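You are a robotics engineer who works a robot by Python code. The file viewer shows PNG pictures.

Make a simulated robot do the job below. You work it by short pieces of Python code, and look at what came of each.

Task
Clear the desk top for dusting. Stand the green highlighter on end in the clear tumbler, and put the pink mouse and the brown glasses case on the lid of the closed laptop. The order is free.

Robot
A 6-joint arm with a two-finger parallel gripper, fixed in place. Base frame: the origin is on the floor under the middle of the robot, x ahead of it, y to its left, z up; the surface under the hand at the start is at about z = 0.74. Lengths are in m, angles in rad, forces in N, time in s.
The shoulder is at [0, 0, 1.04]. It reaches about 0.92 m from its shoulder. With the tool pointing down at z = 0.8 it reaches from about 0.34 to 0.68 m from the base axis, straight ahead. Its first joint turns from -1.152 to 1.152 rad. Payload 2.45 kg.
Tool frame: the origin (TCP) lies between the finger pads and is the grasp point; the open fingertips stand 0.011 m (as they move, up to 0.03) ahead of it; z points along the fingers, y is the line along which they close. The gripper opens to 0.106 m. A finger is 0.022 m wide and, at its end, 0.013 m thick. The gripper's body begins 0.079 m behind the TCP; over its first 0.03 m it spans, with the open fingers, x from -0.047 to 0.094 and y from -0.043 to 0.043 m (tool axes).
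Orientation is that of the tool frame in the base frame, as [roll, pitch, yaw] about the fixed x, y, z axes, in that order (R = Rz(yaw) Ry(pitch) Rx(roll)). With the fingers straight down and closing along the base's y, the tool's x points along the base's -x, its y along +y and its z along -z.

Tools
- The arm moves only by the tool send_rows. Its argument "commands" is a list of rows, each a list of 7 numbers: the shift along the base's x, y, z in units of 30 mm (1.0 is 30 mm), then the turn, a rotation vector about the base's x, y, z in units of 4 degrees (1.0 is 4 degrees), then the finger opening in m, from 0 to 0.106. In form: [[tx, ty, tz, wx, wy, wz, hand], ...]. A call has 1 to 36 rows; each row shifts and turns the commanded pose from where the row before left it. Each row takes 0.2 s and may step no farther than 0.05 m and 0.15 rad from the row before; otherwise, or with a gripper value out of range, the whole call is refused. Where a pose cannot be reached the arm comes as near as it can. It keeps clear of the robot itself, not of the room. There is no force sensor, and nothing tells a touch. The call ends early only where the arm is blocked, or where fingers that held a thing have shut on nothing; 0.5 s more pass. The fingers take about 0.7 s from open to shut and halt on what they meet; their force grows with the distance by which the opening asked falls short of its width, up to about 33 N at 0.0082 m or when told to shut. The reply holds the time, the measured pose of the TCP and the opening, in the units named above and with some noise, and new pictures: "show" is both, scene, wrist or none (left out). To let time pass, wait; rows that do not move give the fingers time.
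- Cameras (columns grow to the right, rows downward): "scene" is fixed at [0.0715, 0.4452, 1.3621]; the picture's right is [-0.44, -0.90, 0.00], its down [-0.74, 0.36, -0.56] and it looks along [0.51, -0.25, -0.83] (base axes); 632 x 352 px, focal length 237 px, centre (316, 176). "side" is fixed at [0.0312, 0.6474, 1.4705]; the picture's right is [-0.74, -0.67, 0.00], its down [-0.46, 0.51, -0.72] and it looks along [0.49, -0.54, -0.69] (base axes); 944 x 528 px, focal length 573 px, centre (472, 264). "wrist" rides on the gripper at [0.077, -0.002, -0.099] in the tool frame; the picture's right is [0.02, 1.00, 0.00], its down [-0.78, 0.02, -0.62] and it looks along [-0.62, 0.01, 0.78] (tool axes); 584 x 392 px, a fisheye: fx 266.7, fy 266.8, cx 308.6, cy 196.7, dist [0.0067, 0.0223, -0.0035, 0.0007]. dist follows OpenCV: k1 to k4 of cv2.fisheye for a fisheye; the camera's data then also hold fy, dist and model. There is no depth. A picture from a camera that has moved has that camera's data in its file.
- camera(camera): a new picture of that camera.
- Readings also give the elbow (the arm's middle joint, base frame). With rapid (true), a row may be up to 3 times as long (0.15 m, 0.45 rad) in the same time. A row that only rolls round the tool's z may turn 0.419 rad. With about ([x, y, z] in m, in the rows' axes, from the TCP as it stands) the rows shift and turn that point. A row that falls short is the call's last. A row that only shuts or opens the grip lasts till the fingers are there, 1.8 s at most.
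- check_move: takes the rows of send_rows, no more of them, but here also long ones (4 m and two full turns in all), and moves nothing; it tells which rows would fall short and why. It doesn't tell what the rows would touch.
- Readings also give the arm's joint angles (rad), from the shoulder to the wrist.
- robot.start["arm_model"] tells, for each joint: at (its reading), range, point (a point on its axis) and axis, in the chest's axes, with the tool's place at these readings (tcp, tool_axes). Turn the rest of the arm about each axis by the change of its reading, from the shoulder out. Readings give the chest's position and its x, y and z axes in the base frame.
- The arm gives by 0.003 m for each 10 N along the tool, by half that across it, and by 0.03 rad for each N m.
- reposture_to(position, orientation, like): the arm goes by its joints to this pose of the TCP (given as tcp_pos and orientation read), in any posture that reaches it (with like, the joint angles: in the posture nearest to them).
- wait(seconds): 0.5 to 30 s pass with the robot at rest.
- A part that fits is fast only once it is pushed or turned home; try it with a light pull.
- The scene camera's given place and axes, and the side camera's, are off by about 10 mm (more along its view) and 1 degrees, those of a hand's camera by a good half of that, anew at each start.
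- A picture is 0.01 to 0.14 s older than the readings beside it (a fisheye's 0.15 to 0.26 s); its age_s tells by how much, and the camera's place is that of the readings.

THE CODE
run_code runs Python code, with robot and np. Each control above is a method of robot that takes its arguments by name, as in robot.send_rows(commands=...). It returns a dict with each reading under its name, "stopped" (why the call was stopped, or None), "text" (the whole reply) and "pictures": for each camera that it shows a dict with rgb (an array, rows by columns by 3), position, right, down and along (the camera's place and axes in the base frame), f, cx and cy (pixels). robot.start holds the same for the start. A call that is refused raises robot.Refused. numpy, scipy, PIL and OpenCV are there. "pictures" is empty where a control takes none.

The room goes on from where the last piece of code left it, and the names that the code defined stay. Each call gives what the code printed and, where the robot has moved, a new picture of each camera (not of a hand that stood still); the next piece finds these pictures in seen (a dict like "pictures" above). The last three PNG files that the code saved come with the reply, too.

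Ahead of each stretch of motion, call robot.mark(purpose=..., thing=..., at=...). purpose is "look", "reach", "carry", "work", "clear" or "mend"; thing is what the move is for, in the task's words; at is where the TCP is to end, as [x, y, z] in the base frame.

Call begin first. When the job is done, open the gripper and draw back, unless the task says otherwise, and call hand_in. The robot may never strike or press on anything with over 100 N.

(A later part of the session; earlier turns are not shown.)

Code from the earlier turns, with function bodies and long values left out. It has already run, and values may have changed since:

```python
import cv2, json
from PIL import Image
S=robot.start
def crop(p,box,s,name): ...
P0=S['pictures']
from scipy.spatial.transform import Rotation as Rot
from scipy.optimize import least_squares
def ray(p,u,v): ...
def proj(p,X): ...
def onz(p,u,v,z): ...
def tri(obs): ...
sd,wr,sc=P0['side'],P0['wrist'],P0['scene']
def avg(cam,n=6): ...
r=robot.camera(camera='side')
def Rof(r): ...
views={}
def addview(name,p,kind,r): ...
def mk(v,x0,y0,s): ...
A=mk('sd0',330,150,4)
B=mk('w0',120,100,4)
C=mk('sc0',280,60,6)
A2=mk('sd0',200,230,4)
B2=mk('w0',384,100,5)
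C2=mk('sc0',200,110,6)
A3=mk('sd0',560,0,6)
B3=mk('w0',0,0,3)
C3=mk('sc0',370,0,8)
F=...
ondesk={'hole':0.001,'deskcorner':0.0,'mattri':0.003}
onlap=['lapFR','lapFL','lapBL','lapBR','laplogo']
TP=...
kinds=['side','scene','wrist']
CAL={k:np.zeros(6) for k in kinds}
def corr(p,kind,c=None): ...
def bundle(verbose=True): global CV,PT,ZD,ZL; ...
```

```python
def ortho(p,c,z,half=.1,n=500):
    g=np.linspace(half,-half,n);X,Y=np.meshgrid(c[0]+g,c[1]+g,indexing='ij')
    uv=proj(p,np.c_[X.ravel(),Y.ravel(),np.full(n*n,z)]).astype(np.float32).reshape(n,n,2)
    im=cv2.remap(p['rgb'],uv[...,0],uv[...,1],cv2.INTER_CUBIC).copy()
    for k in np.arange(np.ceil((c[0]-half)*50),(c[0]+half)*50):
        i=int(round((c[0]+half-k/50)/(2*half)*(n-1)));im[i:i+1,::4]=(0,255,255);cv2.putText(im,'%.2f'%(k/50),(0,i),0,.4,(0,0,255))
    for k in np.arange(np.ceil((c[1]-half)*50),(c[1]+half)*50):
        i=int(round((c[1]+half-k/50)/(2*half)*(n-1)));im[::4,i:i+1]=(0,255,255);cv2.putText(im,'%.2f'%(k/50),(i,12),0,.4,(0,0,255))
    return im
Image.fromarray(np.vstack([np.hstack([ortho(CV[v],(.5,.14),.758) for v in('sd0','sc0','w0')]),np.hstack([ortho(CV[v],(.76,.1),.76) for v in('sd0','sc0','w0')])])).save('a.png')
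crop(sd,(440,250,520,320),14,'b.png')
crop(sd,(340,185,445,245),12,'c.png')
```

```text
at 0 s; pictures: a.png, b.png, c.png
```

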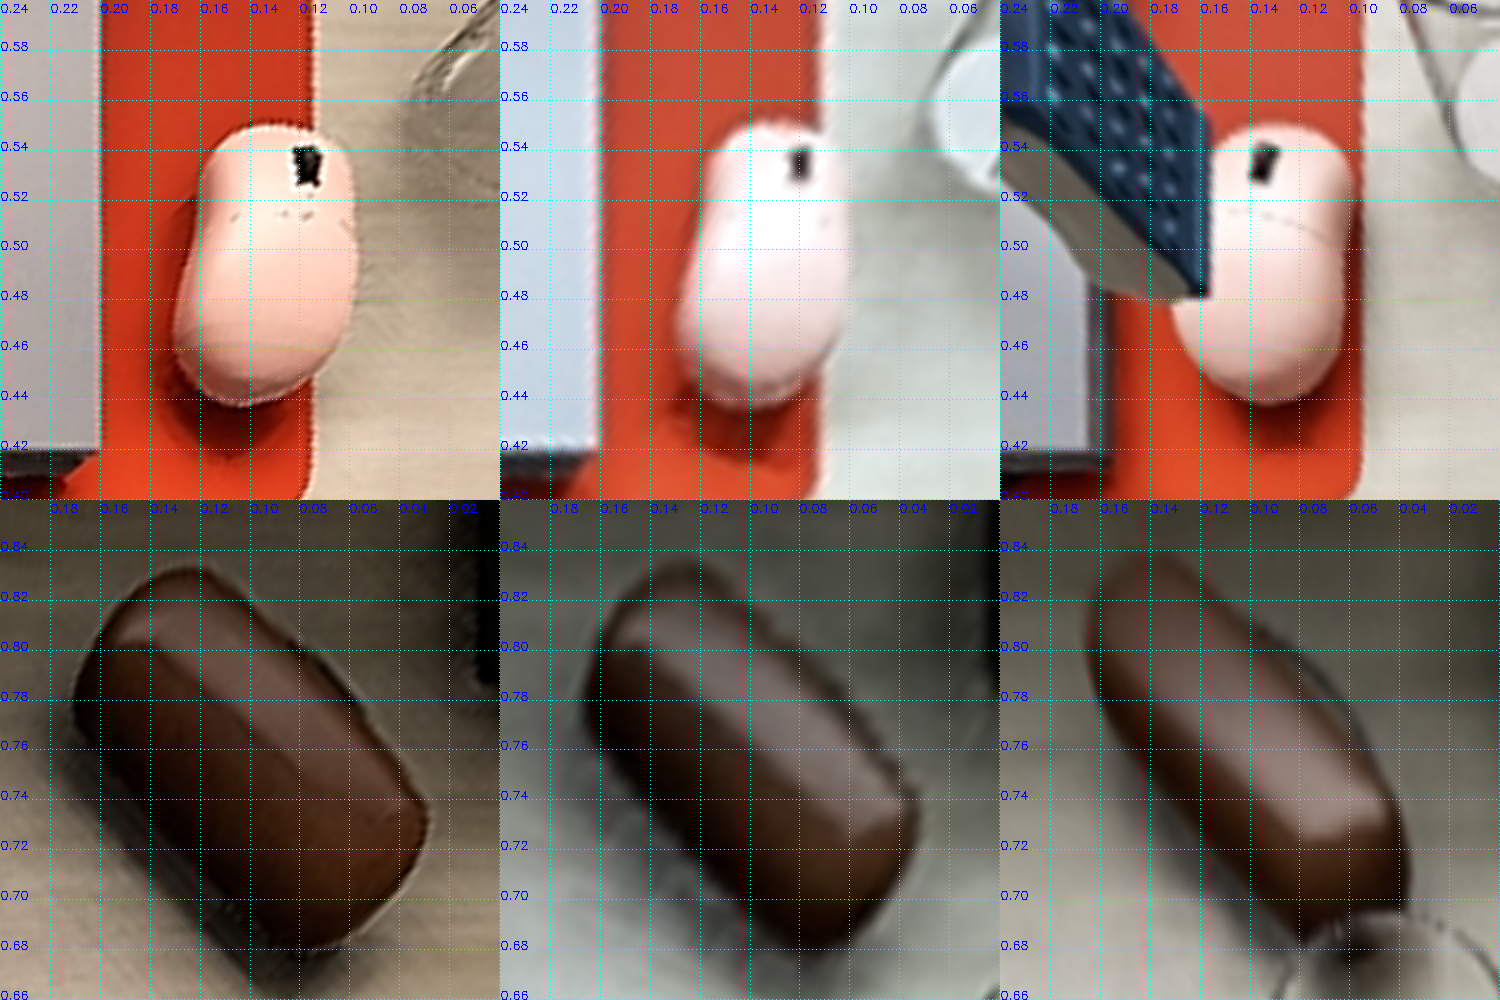

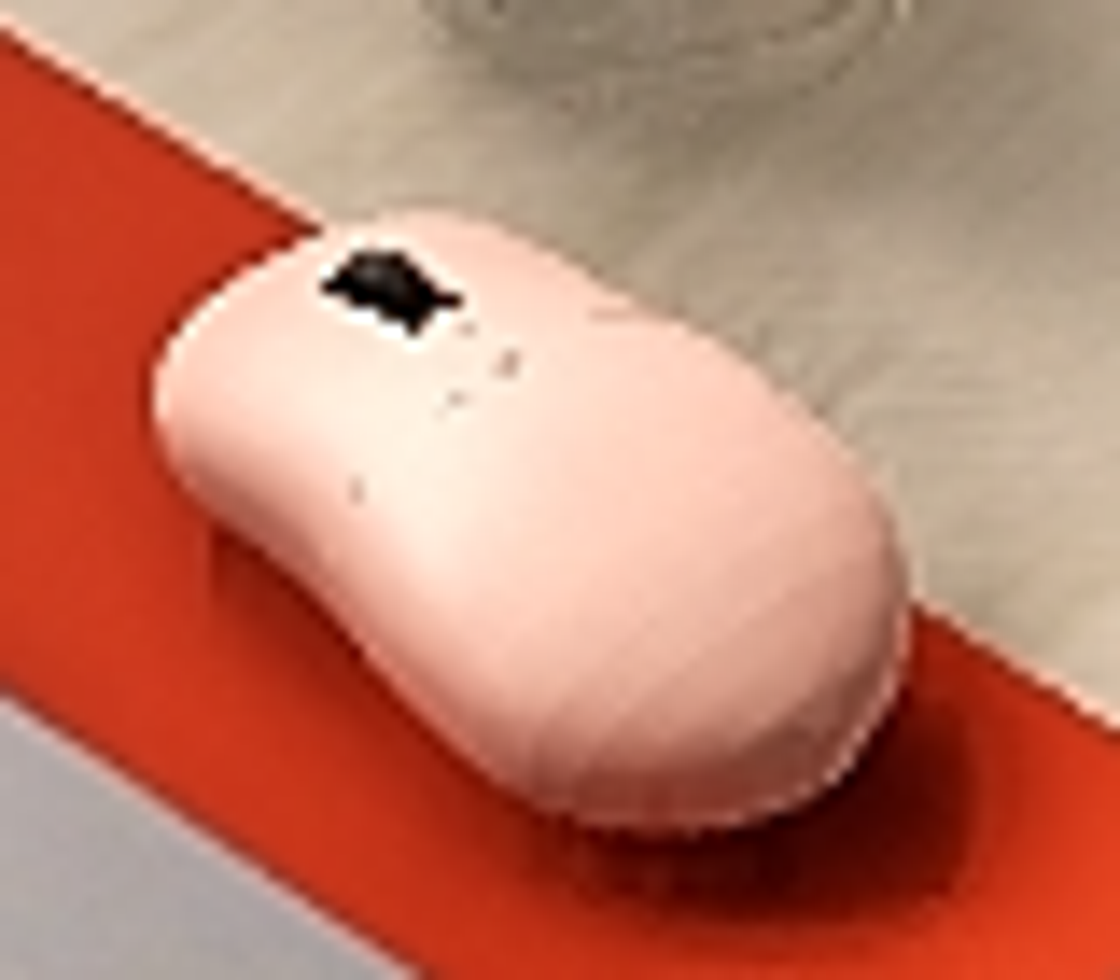

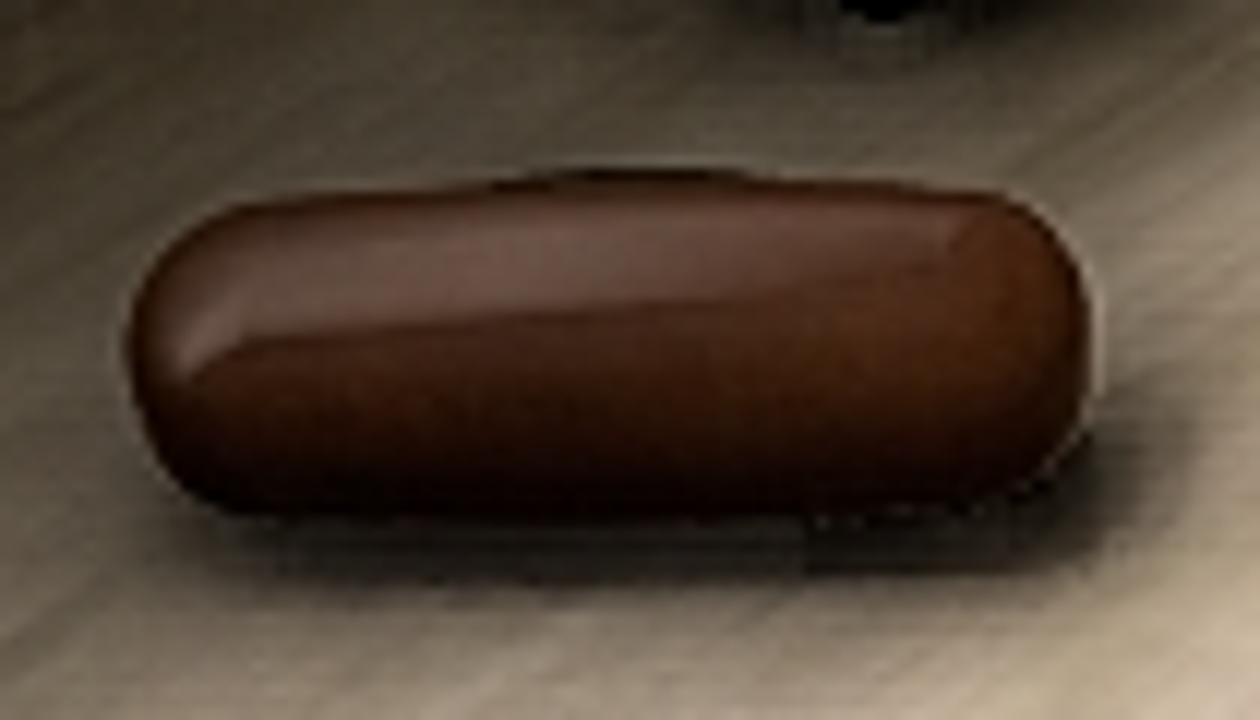

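```python
from scipy.spatial.transform import Slerp
from scipy.ndimage import gaussian_filter1d
def RT(head,tilt=0,flip=False):
    # fingers down, leaning by tilt toward heading 'head'; camera behind (flip: ahead)
    R=Rot.from_euler('z',head,degrees=True)*Rot.from_euler('y',-tilt,degrees=True)*Rot.from_matrix(np.diag([-1.,1,-1]))
    return R*Rot.from_euler('z',180,degrees=True) if flip else R
cmd=dict(p=np.array(S['tcp_pos']),R=Rot.from_euler('xyz',S['orientation']),g=.106)
def plan(wps,v=.036,w=.125,blend=1.0,ramp=2.0,start=None):
    c=start or cmd
    P=[c['p']];Rs=[c['R']];G=[c['g']];V=[]
    for q in wps:
        P.append(np.array(q[0],float));Rs.append(q[1] if len(q)>1 and q[1] is not None else Rs[-1]);G.append(q[2] if len(q)>2 and q[2] is not None else G[-1]);V.append(q[3] if len(q)>3 else v)
    d=[max(np.linalg.norm(P[i+1]-P[i])/V[i],(Rs[i+1]*Rs[i].inv()).magnitude()/w,.05) for i in range(len(V))]
    T=np.r_[0,np.cumsum(d)];dt=.02;pad=2.0*blend
    n=int(np.ceil(T[-1]+2*pad-1));t=np.arange(-pad-1,T[-1]+pad+1,dt);tc=np.clip(t,0,T[-1])
    pos=np.c_[[np.interp(tc,T,np.array(P)[:,k]) for k in range(3)]].T
    q=Slerp(T,Rot.concatenate(Rs))(tc).as_quat()
    for i in range(1,len(q)):
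        if q[i]@q[i-1]<0:q[i]*=-1
    Z=gaussian_filter1d(np.c_[pos,q,np.interp(tc,T,G)],blend*.8/dt,axis=0,mode='nearest',truncate=2.5)
    ts=np.linspace(-pad+.5,T[-1]+pad-.5,n+1)
    Z=np.c_[[np.interp(ts,t,Z[:,k]) for k in range(8)]].T
    ps=Z[:,:3];rs=[Rot.from_quat(z[3:7]) for z in Z];gs=Z[:,7]
    ps[0]=P[0];ps[-1]=P[-1];rs[0]=Rs[0];rs[-1]=Rs[-1];gs[-1]=G[-1]
    rows=[[*((ps[i+1]-ps[i])/.03),*((rs[i+1]*rs[i].inv()).as_rotvec(degrees=True)/4),float(np.clip(gs[i+1],0,.106))] for i in range(n)]
    return [[float(a) for a in r] for r in rows],ps,rs
def send(rows,show='none'):
    global last
    r=robot.send_rows(commands=rows,show=show);last=r
    for q in rows:
        cmd['p']=cmd['p']+np.array(q[:3])*.03;cmd['R']=Rot.from_rotvec(np.array(q[3:6])*4,degrees=True)*cmd['R'];cmd['g']=q[6]
    print(r['text'].split('chest')[0],'stopped',r['stopped'],'rows',len(rows))
    print('err',np.array(r['tcp_pos'])-cmd['p'],(Rot.from_euler('xyz',r['orientation'])*cmd['R'].inv()).as_rotvec())
    return r
goal=[.493,.136,.845]
rows,ps,rs=plan([([.485,.128,.885],RT(-12),.082),(goal,RT(-12),.082,.025)])
print(np.round(rows,2));ck=robot.check_move(commands=rows);print(ck)
```

```text
[[ 0.08  0.09 -0.07  0.   -0.   -0.06  0.11]
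 [ 0.35  0.39 -0.28  0.   -0.   -0.24  0.1 ]
 [ 0.62  0.7  -0.5   0.   -0.   -0.42  0.1 ]
 [ 0.7   0.78 -0.56  0.   -0.   -0.48  0.1 ]
 [ 0.7   0.79 -0.56  0.   -0.   -0.48  0.09]
 [ 0.7   0.79 -0.56  0.   -0.   -0.48  0.09]
 [ 0.67  0.75 -0.57  0.   -0.   -0.45  0.09]
 [ 0.51  0.57 -0.64  0.   -0.   -0.31  0.08]
 [ 0.26  0.27 -0.65  0.   -0.   -0.1   0.08]
 [ 0.09  0.09 -0.39  0.   -0.   -0.01  0.08]
 [ 0.02  0.02 -0.1   0.    0.   -0.    0.08]]
{'stopped': None, 'text': 'every row is in reach', 'every row is in reach': '', 'pictures': {}}
at 0 s; pictures: scene, wrist, side
```

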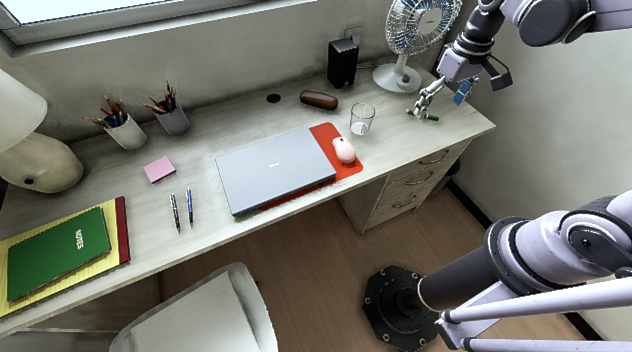

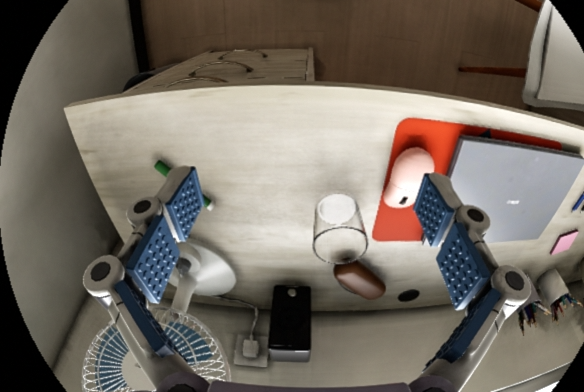

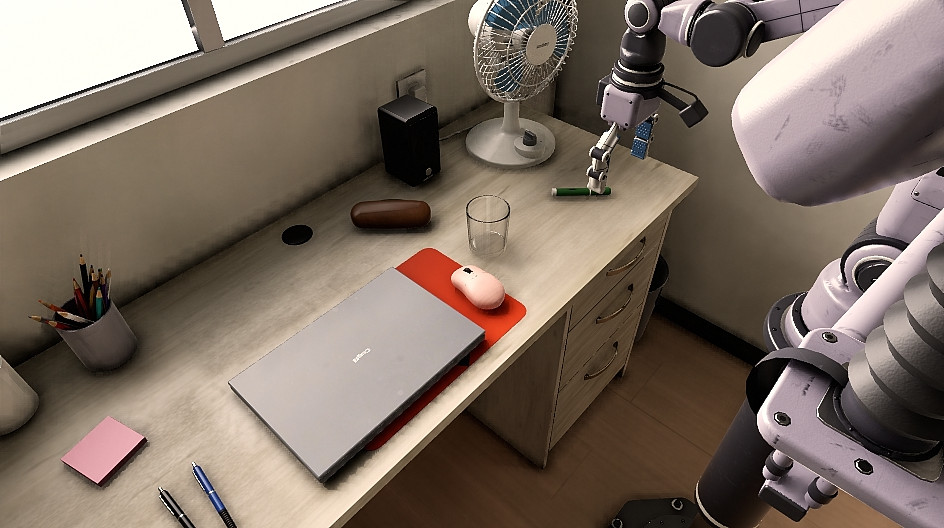

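```python
robot.mark(purpose='reach',thing='pink mouse',at=[.493,.136,.773])
r=send(rows)
def snap(tag):
    for cam,pre in(('side','sd'),('scene','sc'),('wrist','w')):
        p=robot.camera(camera=cam)['pictures'][cam];addview(pre+tag,p,cam,last)
snap('1')
crop(views['w1']['p'],(0,0,584,392),3,'a.png')
crop(views['sd1']['p'],(380,90,640,340),5,'b.png')
crop(views['sc1']['p'],(290,30,450,180),8,'c.png')
```

```text
t: 2.6
tcp_pos: [0.4926, 0.1366, 0.8441]
orientation: [-3.142, 0.007, 2.931]
gripper_width: 0.0825
joint angles: [-0.269, 0.724, 0.0, 2.356, 0.0, 1.566, 0.48]
elbow: [0.1977, 0.0545, 1.2754]
joints allow a turn about the tool's z of: [2.443, -3.491]
 stopped None rows 11
err [-0.0004  0.0006 -0.0009] [-0.0011 -0.0069 -0.0012]
at 3 s; pictures: scene, wrist, side, a.png, b.png, c.png
```

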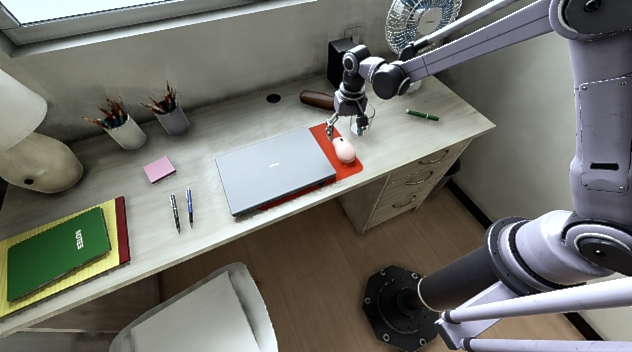

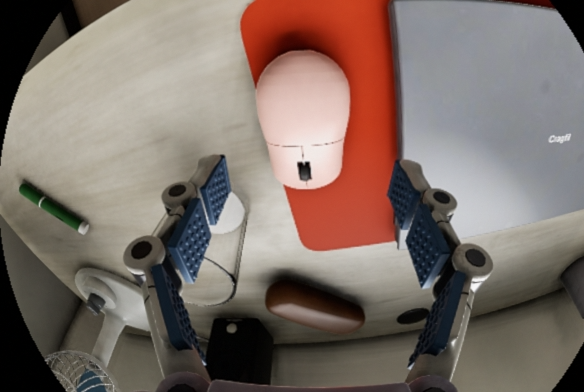

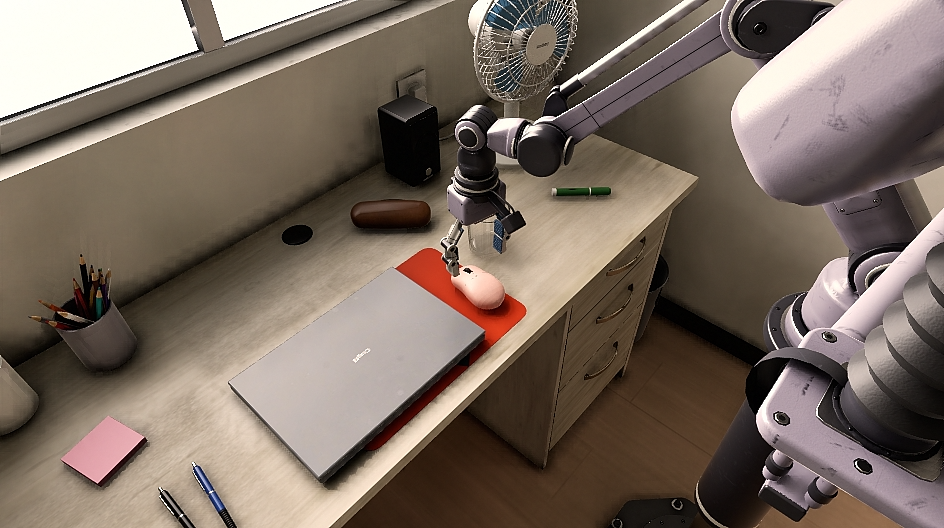

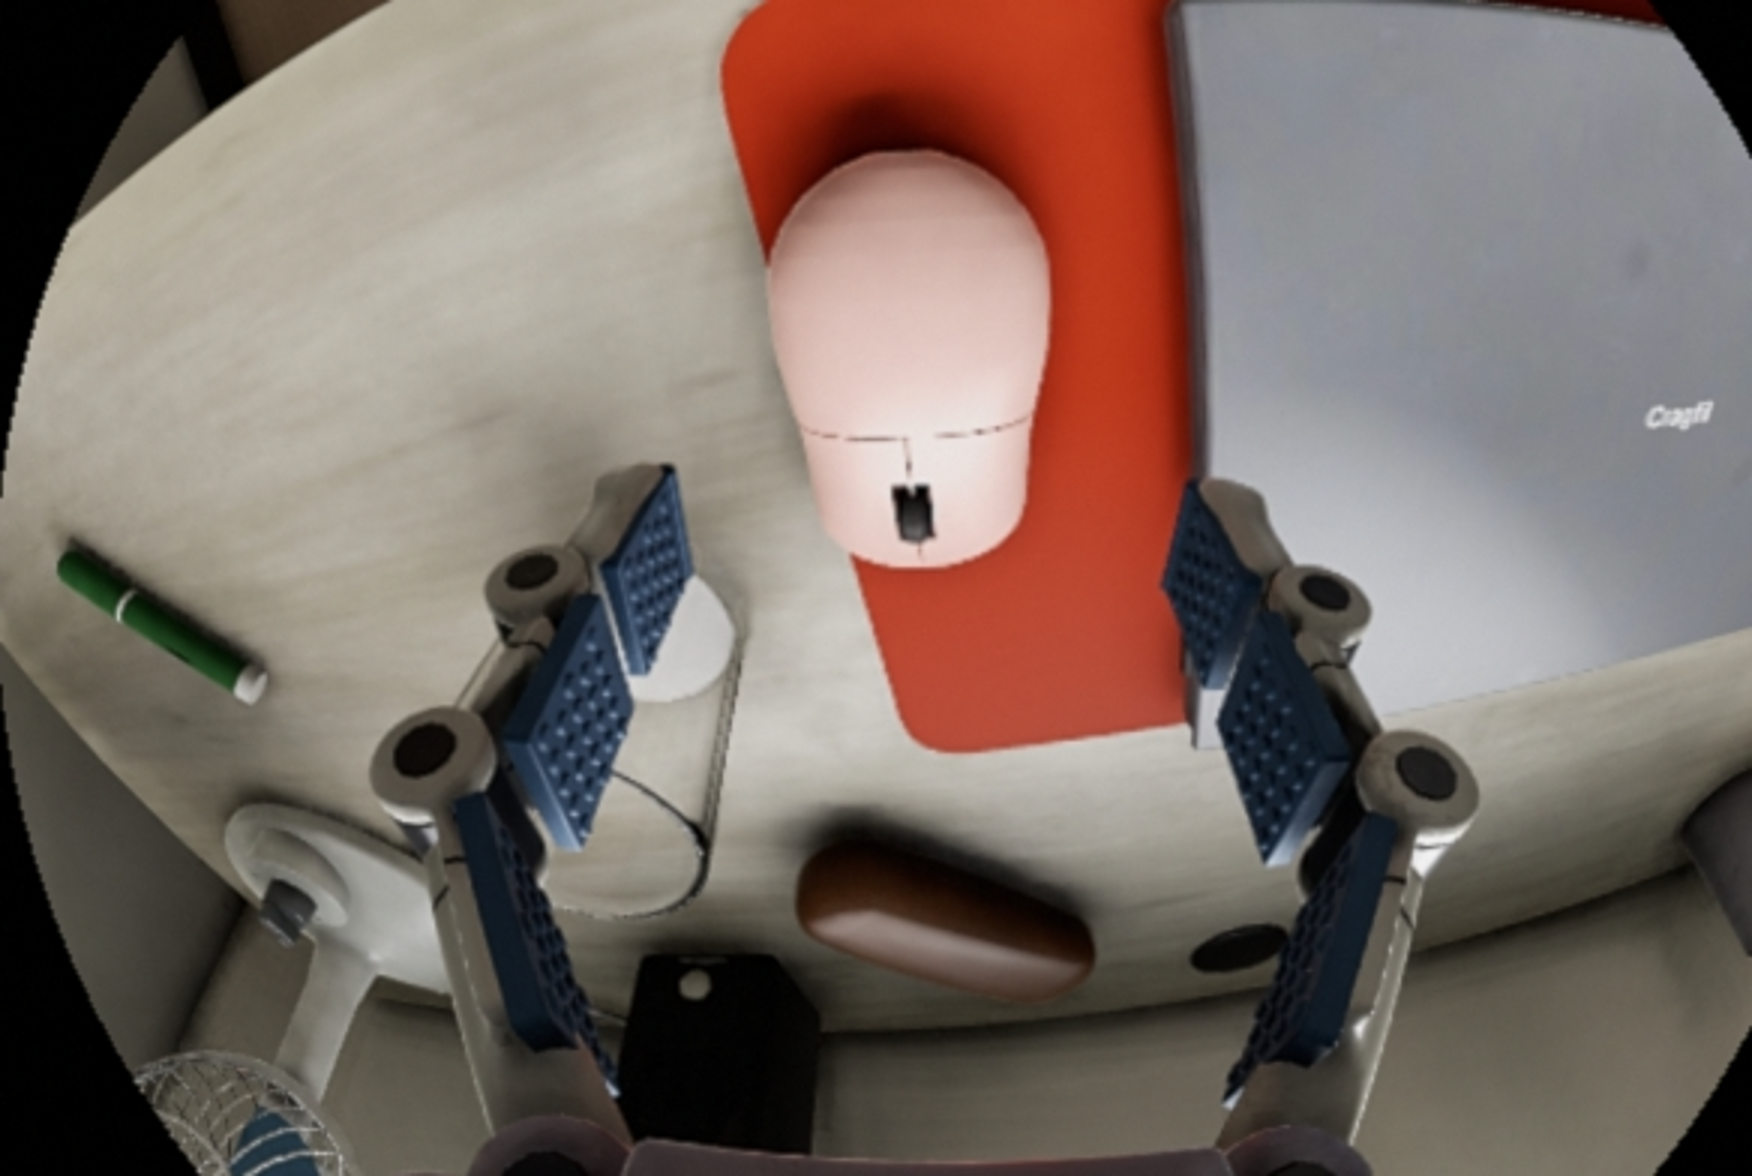

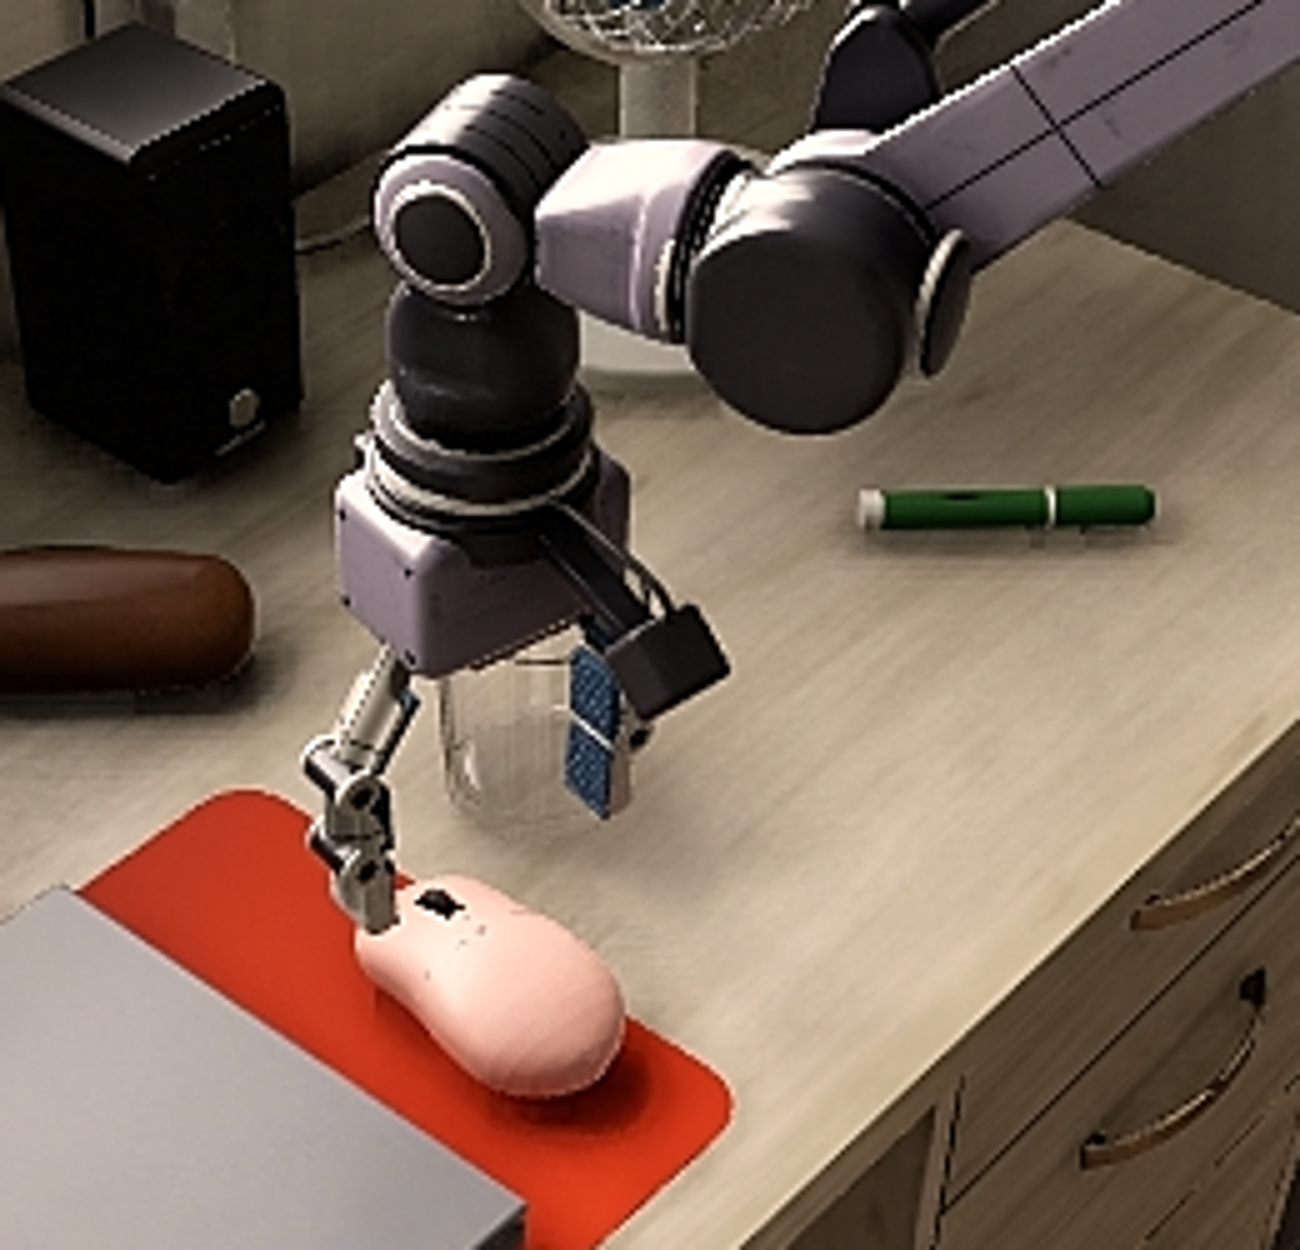

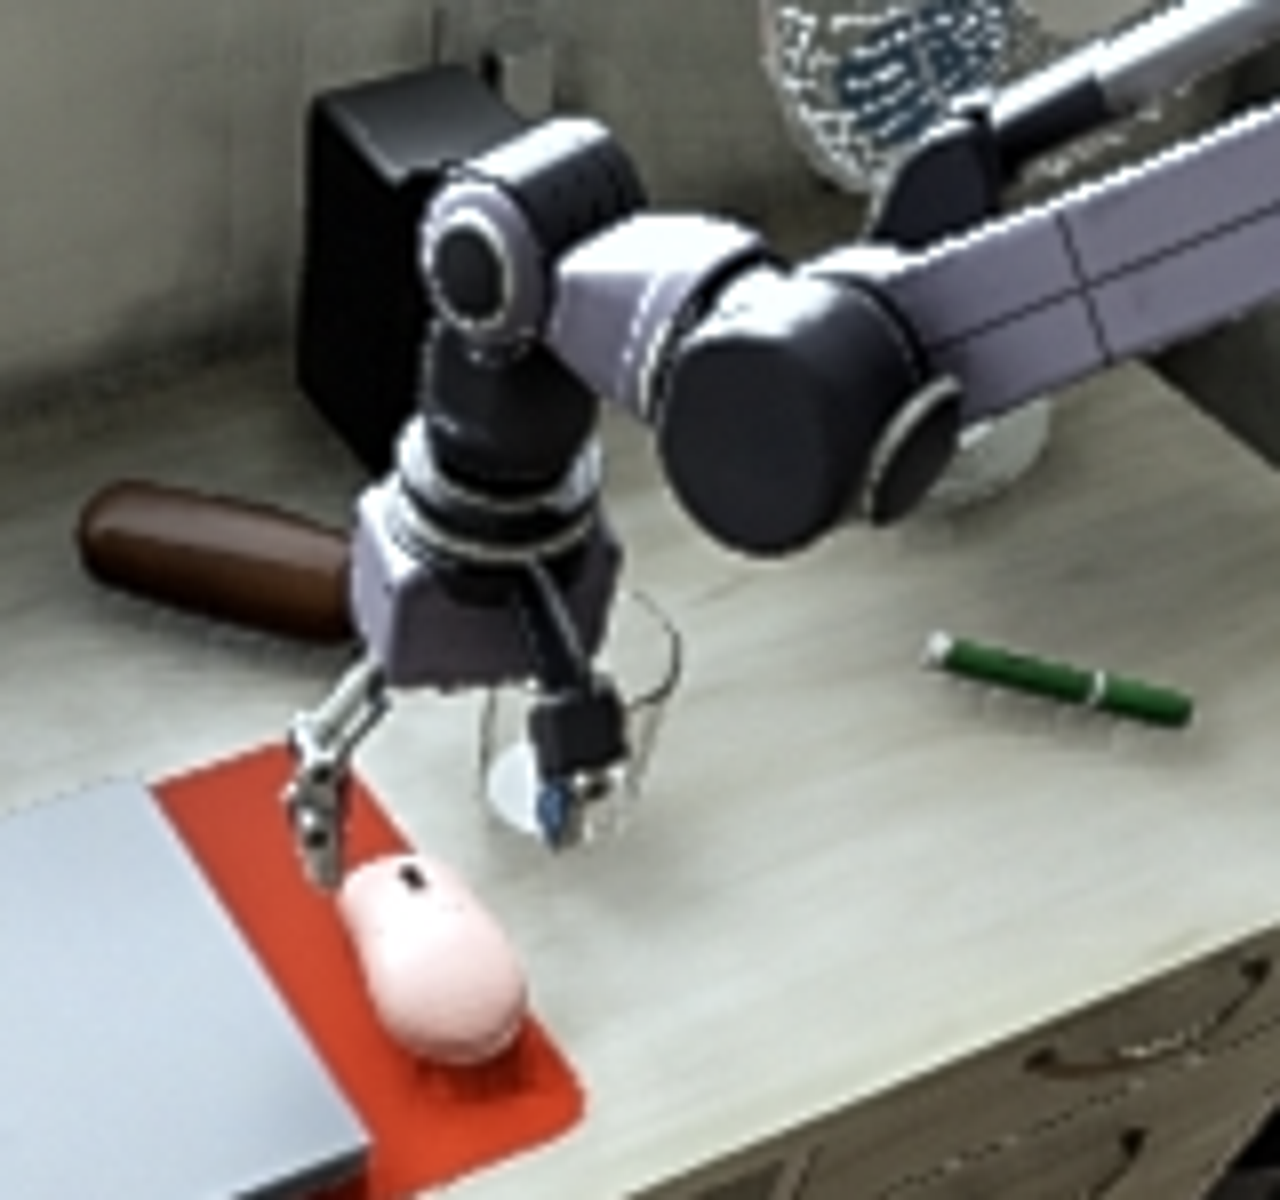

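```python
W1=mk('w1',0,0,3);D1=mk('sd1',380,90,5);E1=mk('sc1',290,30,8)
F['wheel'].append(W1(913,514));F['laplogo'].append(W1(1679,415));F['logo'].append(W1(695,984));F['hole'].append(W1(1240,947));F['lapBR'].append(W1(1196,746));F['lapFR'].append(W1(1182,3))
F['hl_white']=[D1(866,509),W1(251,684),E1(933,650),B(360,428)]
F['hl_ring']=[D1(1046,506),W1(128,607),E1(1095,689)]
F['hl_green']=[D1(1148,505),W1(68,564),E1(1188,710),B(150,257)]
for k in('screw1','screw2','screw3','screw4','fanhub'):F.pop(k)
# tool-fixed points: name -> (obs, prior, sigma)
TF={'s1':([A3(288,564),C3(609,438),D1(342,513)],None),'s2':([A3(425,612),C3(711,509),D1(408,572)],None),'s3':([A3(267,696),C3(552,559),D1(346,599)],None),'s4':([A3(399,746),C3(647,633),D1(411,659)],None)}
# tips: obs, sx, sy, key ; key -> (opening, z prior, sigma)
TK={'o':(.1058,.011,.001),'a':(.0825,.021,.005)}
TP=[(B3(584,503),1,-1,'o'),(B3(612,613),-1,-1,'o'),(B3(1274,522),1,1,'o'),(B3(1241,630),-1,1,'o'),(A3(425,925),-1,-1,'o'),(A3(500,957),1,-1,'o'),(C3(655,808),-1,-1,'o'),(C3(703,846),1,-1,'o'),
(W1(674,466),1,-1,'a'),(W1(694,572),-1,-1,'a'),(W1(1187,482),1,1,'a'),(W1(1162,584),-1,1,'a'),(D1(566,781),-1,-1,'a'),(D1(606,819),1,-1,'a')]
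def bundle(verbose=True):
    global PT,ZD,ZL,CV,TZ
    wv=[n for n in views if views[n]['kind']=='wrist']
    par={k:CAL[k] for k in kinds};par['z']=np.array([.74,.762]);par['fw']=np.array([.011,0.])
    for n in wv:par['v'+n]=np.zeros(6)
    for n in F:par['p'+n]=tri([(corr(views[v]['p'],views[v]['kind']),a,b) for v,a,b in F[n]])[0]
    for n in TF:par['t'+n]=np.array([0,.04,-.1])
    for n in TK:par['k'+n]=np.array([TK[n][1]])
    idx={};o=0
    for k in par:idx[k]=slice(o,o+len(par[k]));o+=len(par[k])
    def cams(x):
        cs={n:corr(v['p'],v['kind'],x[idx[v['kind']]]) for n,v in views.items()}
        for n in wv: cs[n]=corr(cs[n],'wrist',x[idx['v'+n]])
        return cs
    def res(x,lab=None):
        cs=cams(x);r=[];zd,zl=x[idx['z']];fw=x[idx['fw']]
        def ob(n,q,X,s):
            e=proj(cs[q[0]],X)[0]-q[1:];r.extend(e/s)
            if lab is not None and np.linalg.norm(e)>1: lab.append((n,q[0],list(e.round(1))))
        for n in F:
            X=x[idx['p'+n]]
            for q in F[n]:ob(n,q,X,.6)
            if n in ondesk:r.append((X[2]-zd-ondesk[n])/.001)
            if n in onlap:r.append((X[2]-zl)/.001)
        for n in TF:
            for q in TF[n][0]:ob(n,q,views[q[0]]['T']+views[q[0]]['R']@x[idx['t'+n]],.6)
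        for q,sx,sy,k in TP:
            v=views[q[0]];ob('tip',q,v['T']+v['R']@np.array([sx*fw[0],sy*(TK[k][0]/2+fw[1]),x[idx['k'+k]][0]]),1.0 if v['kind']=='wrist' else .7)
        for k in TK:r.append((x[idx['k'+k]][0]-TK[k][1])/TK[k][2])
        sg=np.array([.007,.007,.012,.012,.012,.012])
        r+=list(x[idx['side']]/sg)+list(x[idx['scene']]/sg)+list(x[idx['wrist']]/sg/.55)+[(zd-.74)/.005,(fw[0]-.011)/.0005,fw[1]/.001]
        for n in wv:r+=list(x[idx['v'+n]]/np.array([.0004]*3+[.0015]*3))
        return np.array(r)
    s=least_squares(res,np.concatenate(list(par.values())),loss='soft_l1',f_scale=2,x_scale=.01)
    x=s.x;sg=np.sqrt(np.diag(np.linalg.inv(s.jac.T@s.jac)))
    for k in kinds:CAL[k]=x[idx[k]]
    PT={n:x[idx['p'+n]] for n in F};ZD,ZL=x[idx['z']];CV=cams(x);TZ={k:x[idx['k'+k]][0] for k in TK}
    if verbose:
        for k in par:print(k,x[idx[k]],sg[idx[k]])
        l=[];res(x,l);print(s.cost,l)
bundle()
Image.fromarray(np.hstack([ortho(CV['w1'],(.495,.136),z,.07,700) for z in(.752,.762)])).save('a.png')
```

```text
side [-0.0003 -0.0027 -0.0004 -0.0042 -0.0071  0.0026] [0.0031 0.0031 0.0026 0.0032 0.0032 0.0018]
scene [ 0.0054 -0.0016 -0.002  -0.0092  0.0015 -0.0134] [0.0027 0.0028 0.0022 0.0034 0.0033 0.0026]
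wrist [ 0.0008 -0.0048  0.0111  0.0058 -0.0016 -0.0103] [0.0005 0.0008 0.0018 0.0029 0.0027 0.0027]
z [0.7374 0.7604] [0.0022 0.0021]
fw [0.0109 0.0008] [0.0002 0.0007]
vw0 [ 0.0002 -0.0002  0.0003  0.0015  0.0005  0.001 ] [0.0004 0.0004 0.0004 0.0015 0.0013 0.0014]
vw1 [-0.0002  0.0001 -0.0002 -0.0011 -0.0006 -0.0016] [0.0004 0.0004 0.0004 0.0015 0.0014 0.0014]
phl_white [ 0.5674 -0.1886  0.7445] [0.0018 0.0019 0.0024]
phl_green [ 0.4808 -0.2669  0.7458] [0.0017 0.0021 0.0025]
prim [0.5638 0.0272 0.8271] [0.0017 0.0009 0.002 ]
pwheel [0.5222 0.1271 0.7715] [0.0014 0.0006 0.0021]
plapFR [0.4162 0.2016 0.7602] [0.0012 0.0006 0.002 ]
plapFL [0.4151 0.528  0.759 ] [0.0019 0.0016 0.0024]
plapBL [0.634  0.5292 0.7607] [0.0025 0.0016 0.0023]
plapBR [0.6373 0.203  0.7605] [0.0021 0.0008 0.0021]
plaplogo [0.5258 0.3663 0.7614] [0.0016 0.0012 0.0021]
plogo [ 0.7999 -0.0487  0.7612] [0.0029 0.0017 0.0025]
phole [0.8624 0.252  0.7378] [0.003  0.0014 0.0023]
pdeskcorner [ 0.3667 -0.4491  0.7374] [0.002  0.0036 0.0024]
pmattri [0.399  0.2595 0.7409] [0.0015 0.0011 0.0021]
phl_ring [ 0.5112 -0.2381  0.746 ] [0.0021 0.0041 0.0033]
ts1 [-0.0173  0.0391 -0.1231] [0.0017 0.0021 0.002 ]
ts2 [ 0.0168  0.0395 -0.1237] [0.0016 0.002  0.002 ]
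ts3 [-0.017   0.0392 -0.0915] [0.0018 0.0021 0.0021]
ts4 [ 0.017   0.0392 -0.0916] [0.0017 0.0021 0.0021]
ko [0.0106] [0.001]
ka [0.0216] [0.0013]
23.641481136145075 []
at 3 s; pictures: a.png
```

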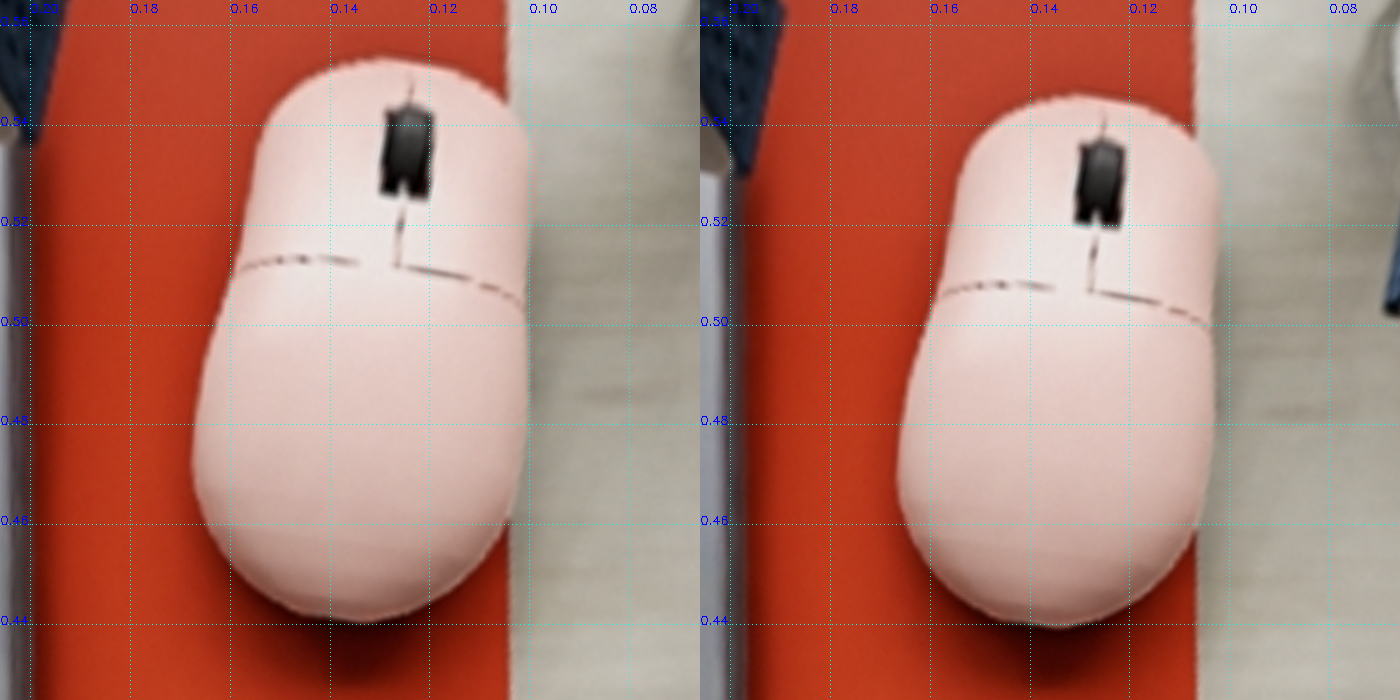

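```python
gm=np.array([.484,.1337,.7725])
robot.mark(purpose='reach',thing='pink mouse',at=gm.tolist())
rows,ps,rs=plan([(gm+[0,0,.025],RT(-8),.082,.025),(gm,None,.082,.018)],blend=.8)
rows+=[[0]*6+[.056],[0]*6+[.056]]
r=send(rows);snap('2')
crop(views['w2']['p'],(100,40,500,330),3,'a.png')
crop(views['sd2']['p'],(410,190,560,340),7,'b.png')
```

```text
t: 5.0
tcp_pos: [0.483, 0.1318, 0.7698]
orientation: [3.135, 0.0, 3.002]
gripper_width: 0.0617
joint angles: [-0.265, 0.883, 0.0, 2.555, 0.005, 1.569, 0.405]
elbow: [0.2319, 0.0625, 1.2385]
joints allow a turn about the tool's z of: [2.443, -3.316]
 stopped None rows 8
err [-0.001  -0.0019 -0.0027] [ 0.0065 -0.0009  0.    ]
at 5 s; pictures: scene, wrist, side, a.png, b.png
```

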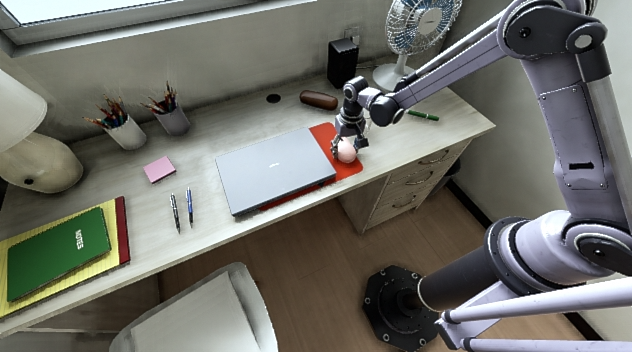

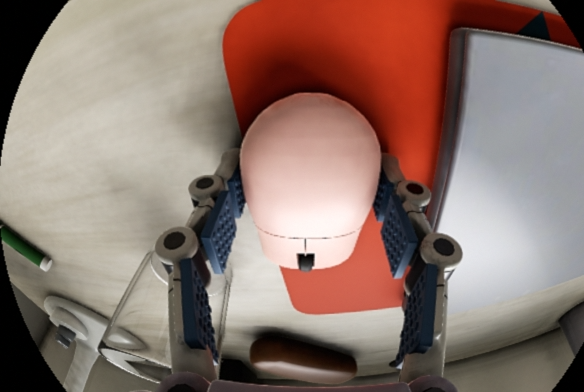

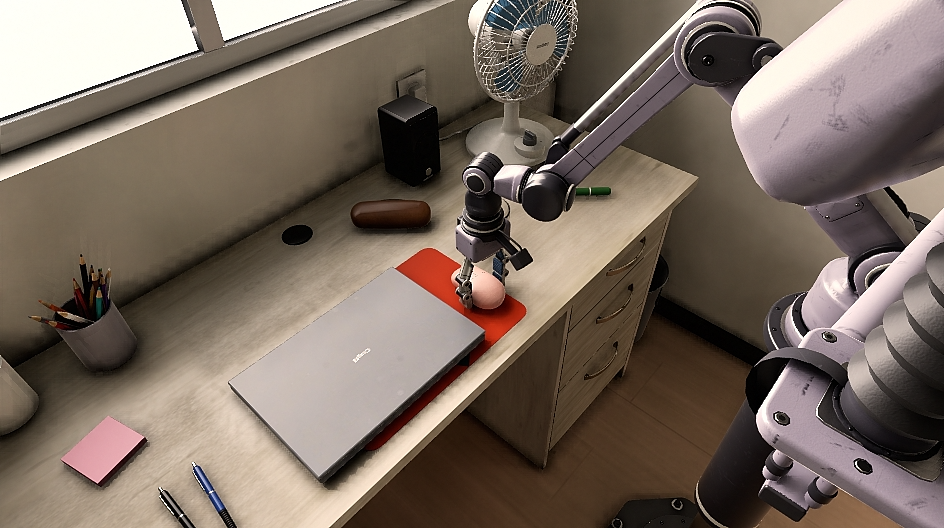

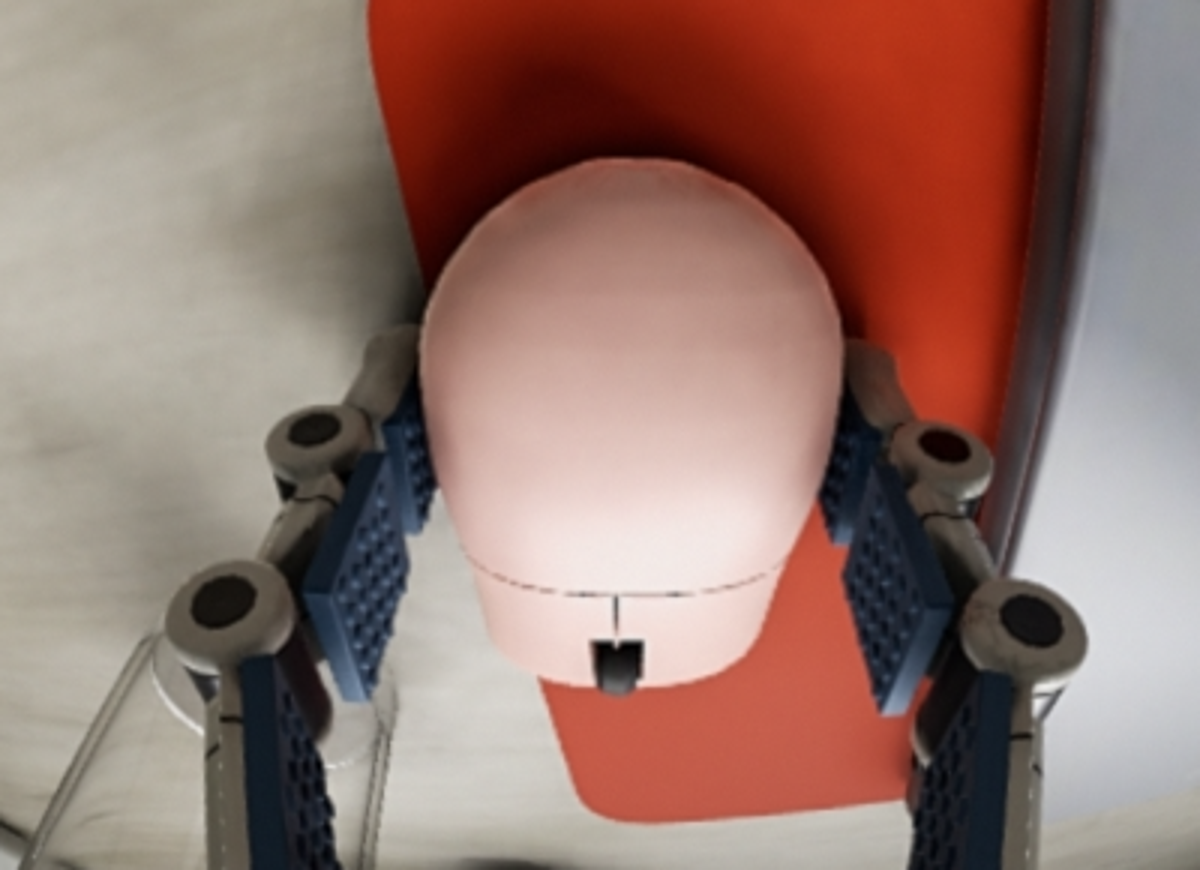

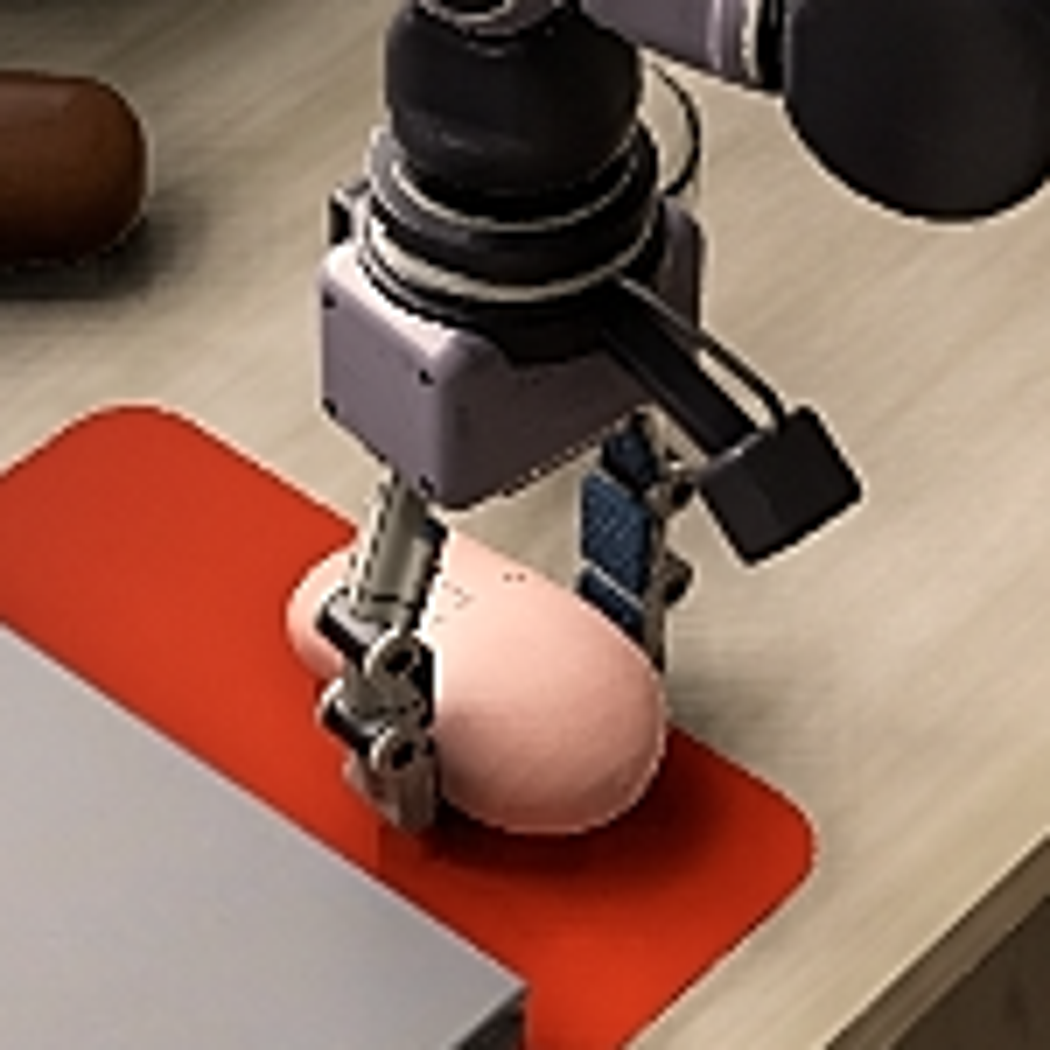

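```python
crop(views['w2']['p'],(424,0,584,80),8,'a.png')
crop(views['w0']['p'],(444,115,524,155),16,'b.png')
crop(views['sd0']['p'],(440,315,510,380),14,'c.png')
```

```text
at 5 s; pictures: a.png, b.png, c.png
```

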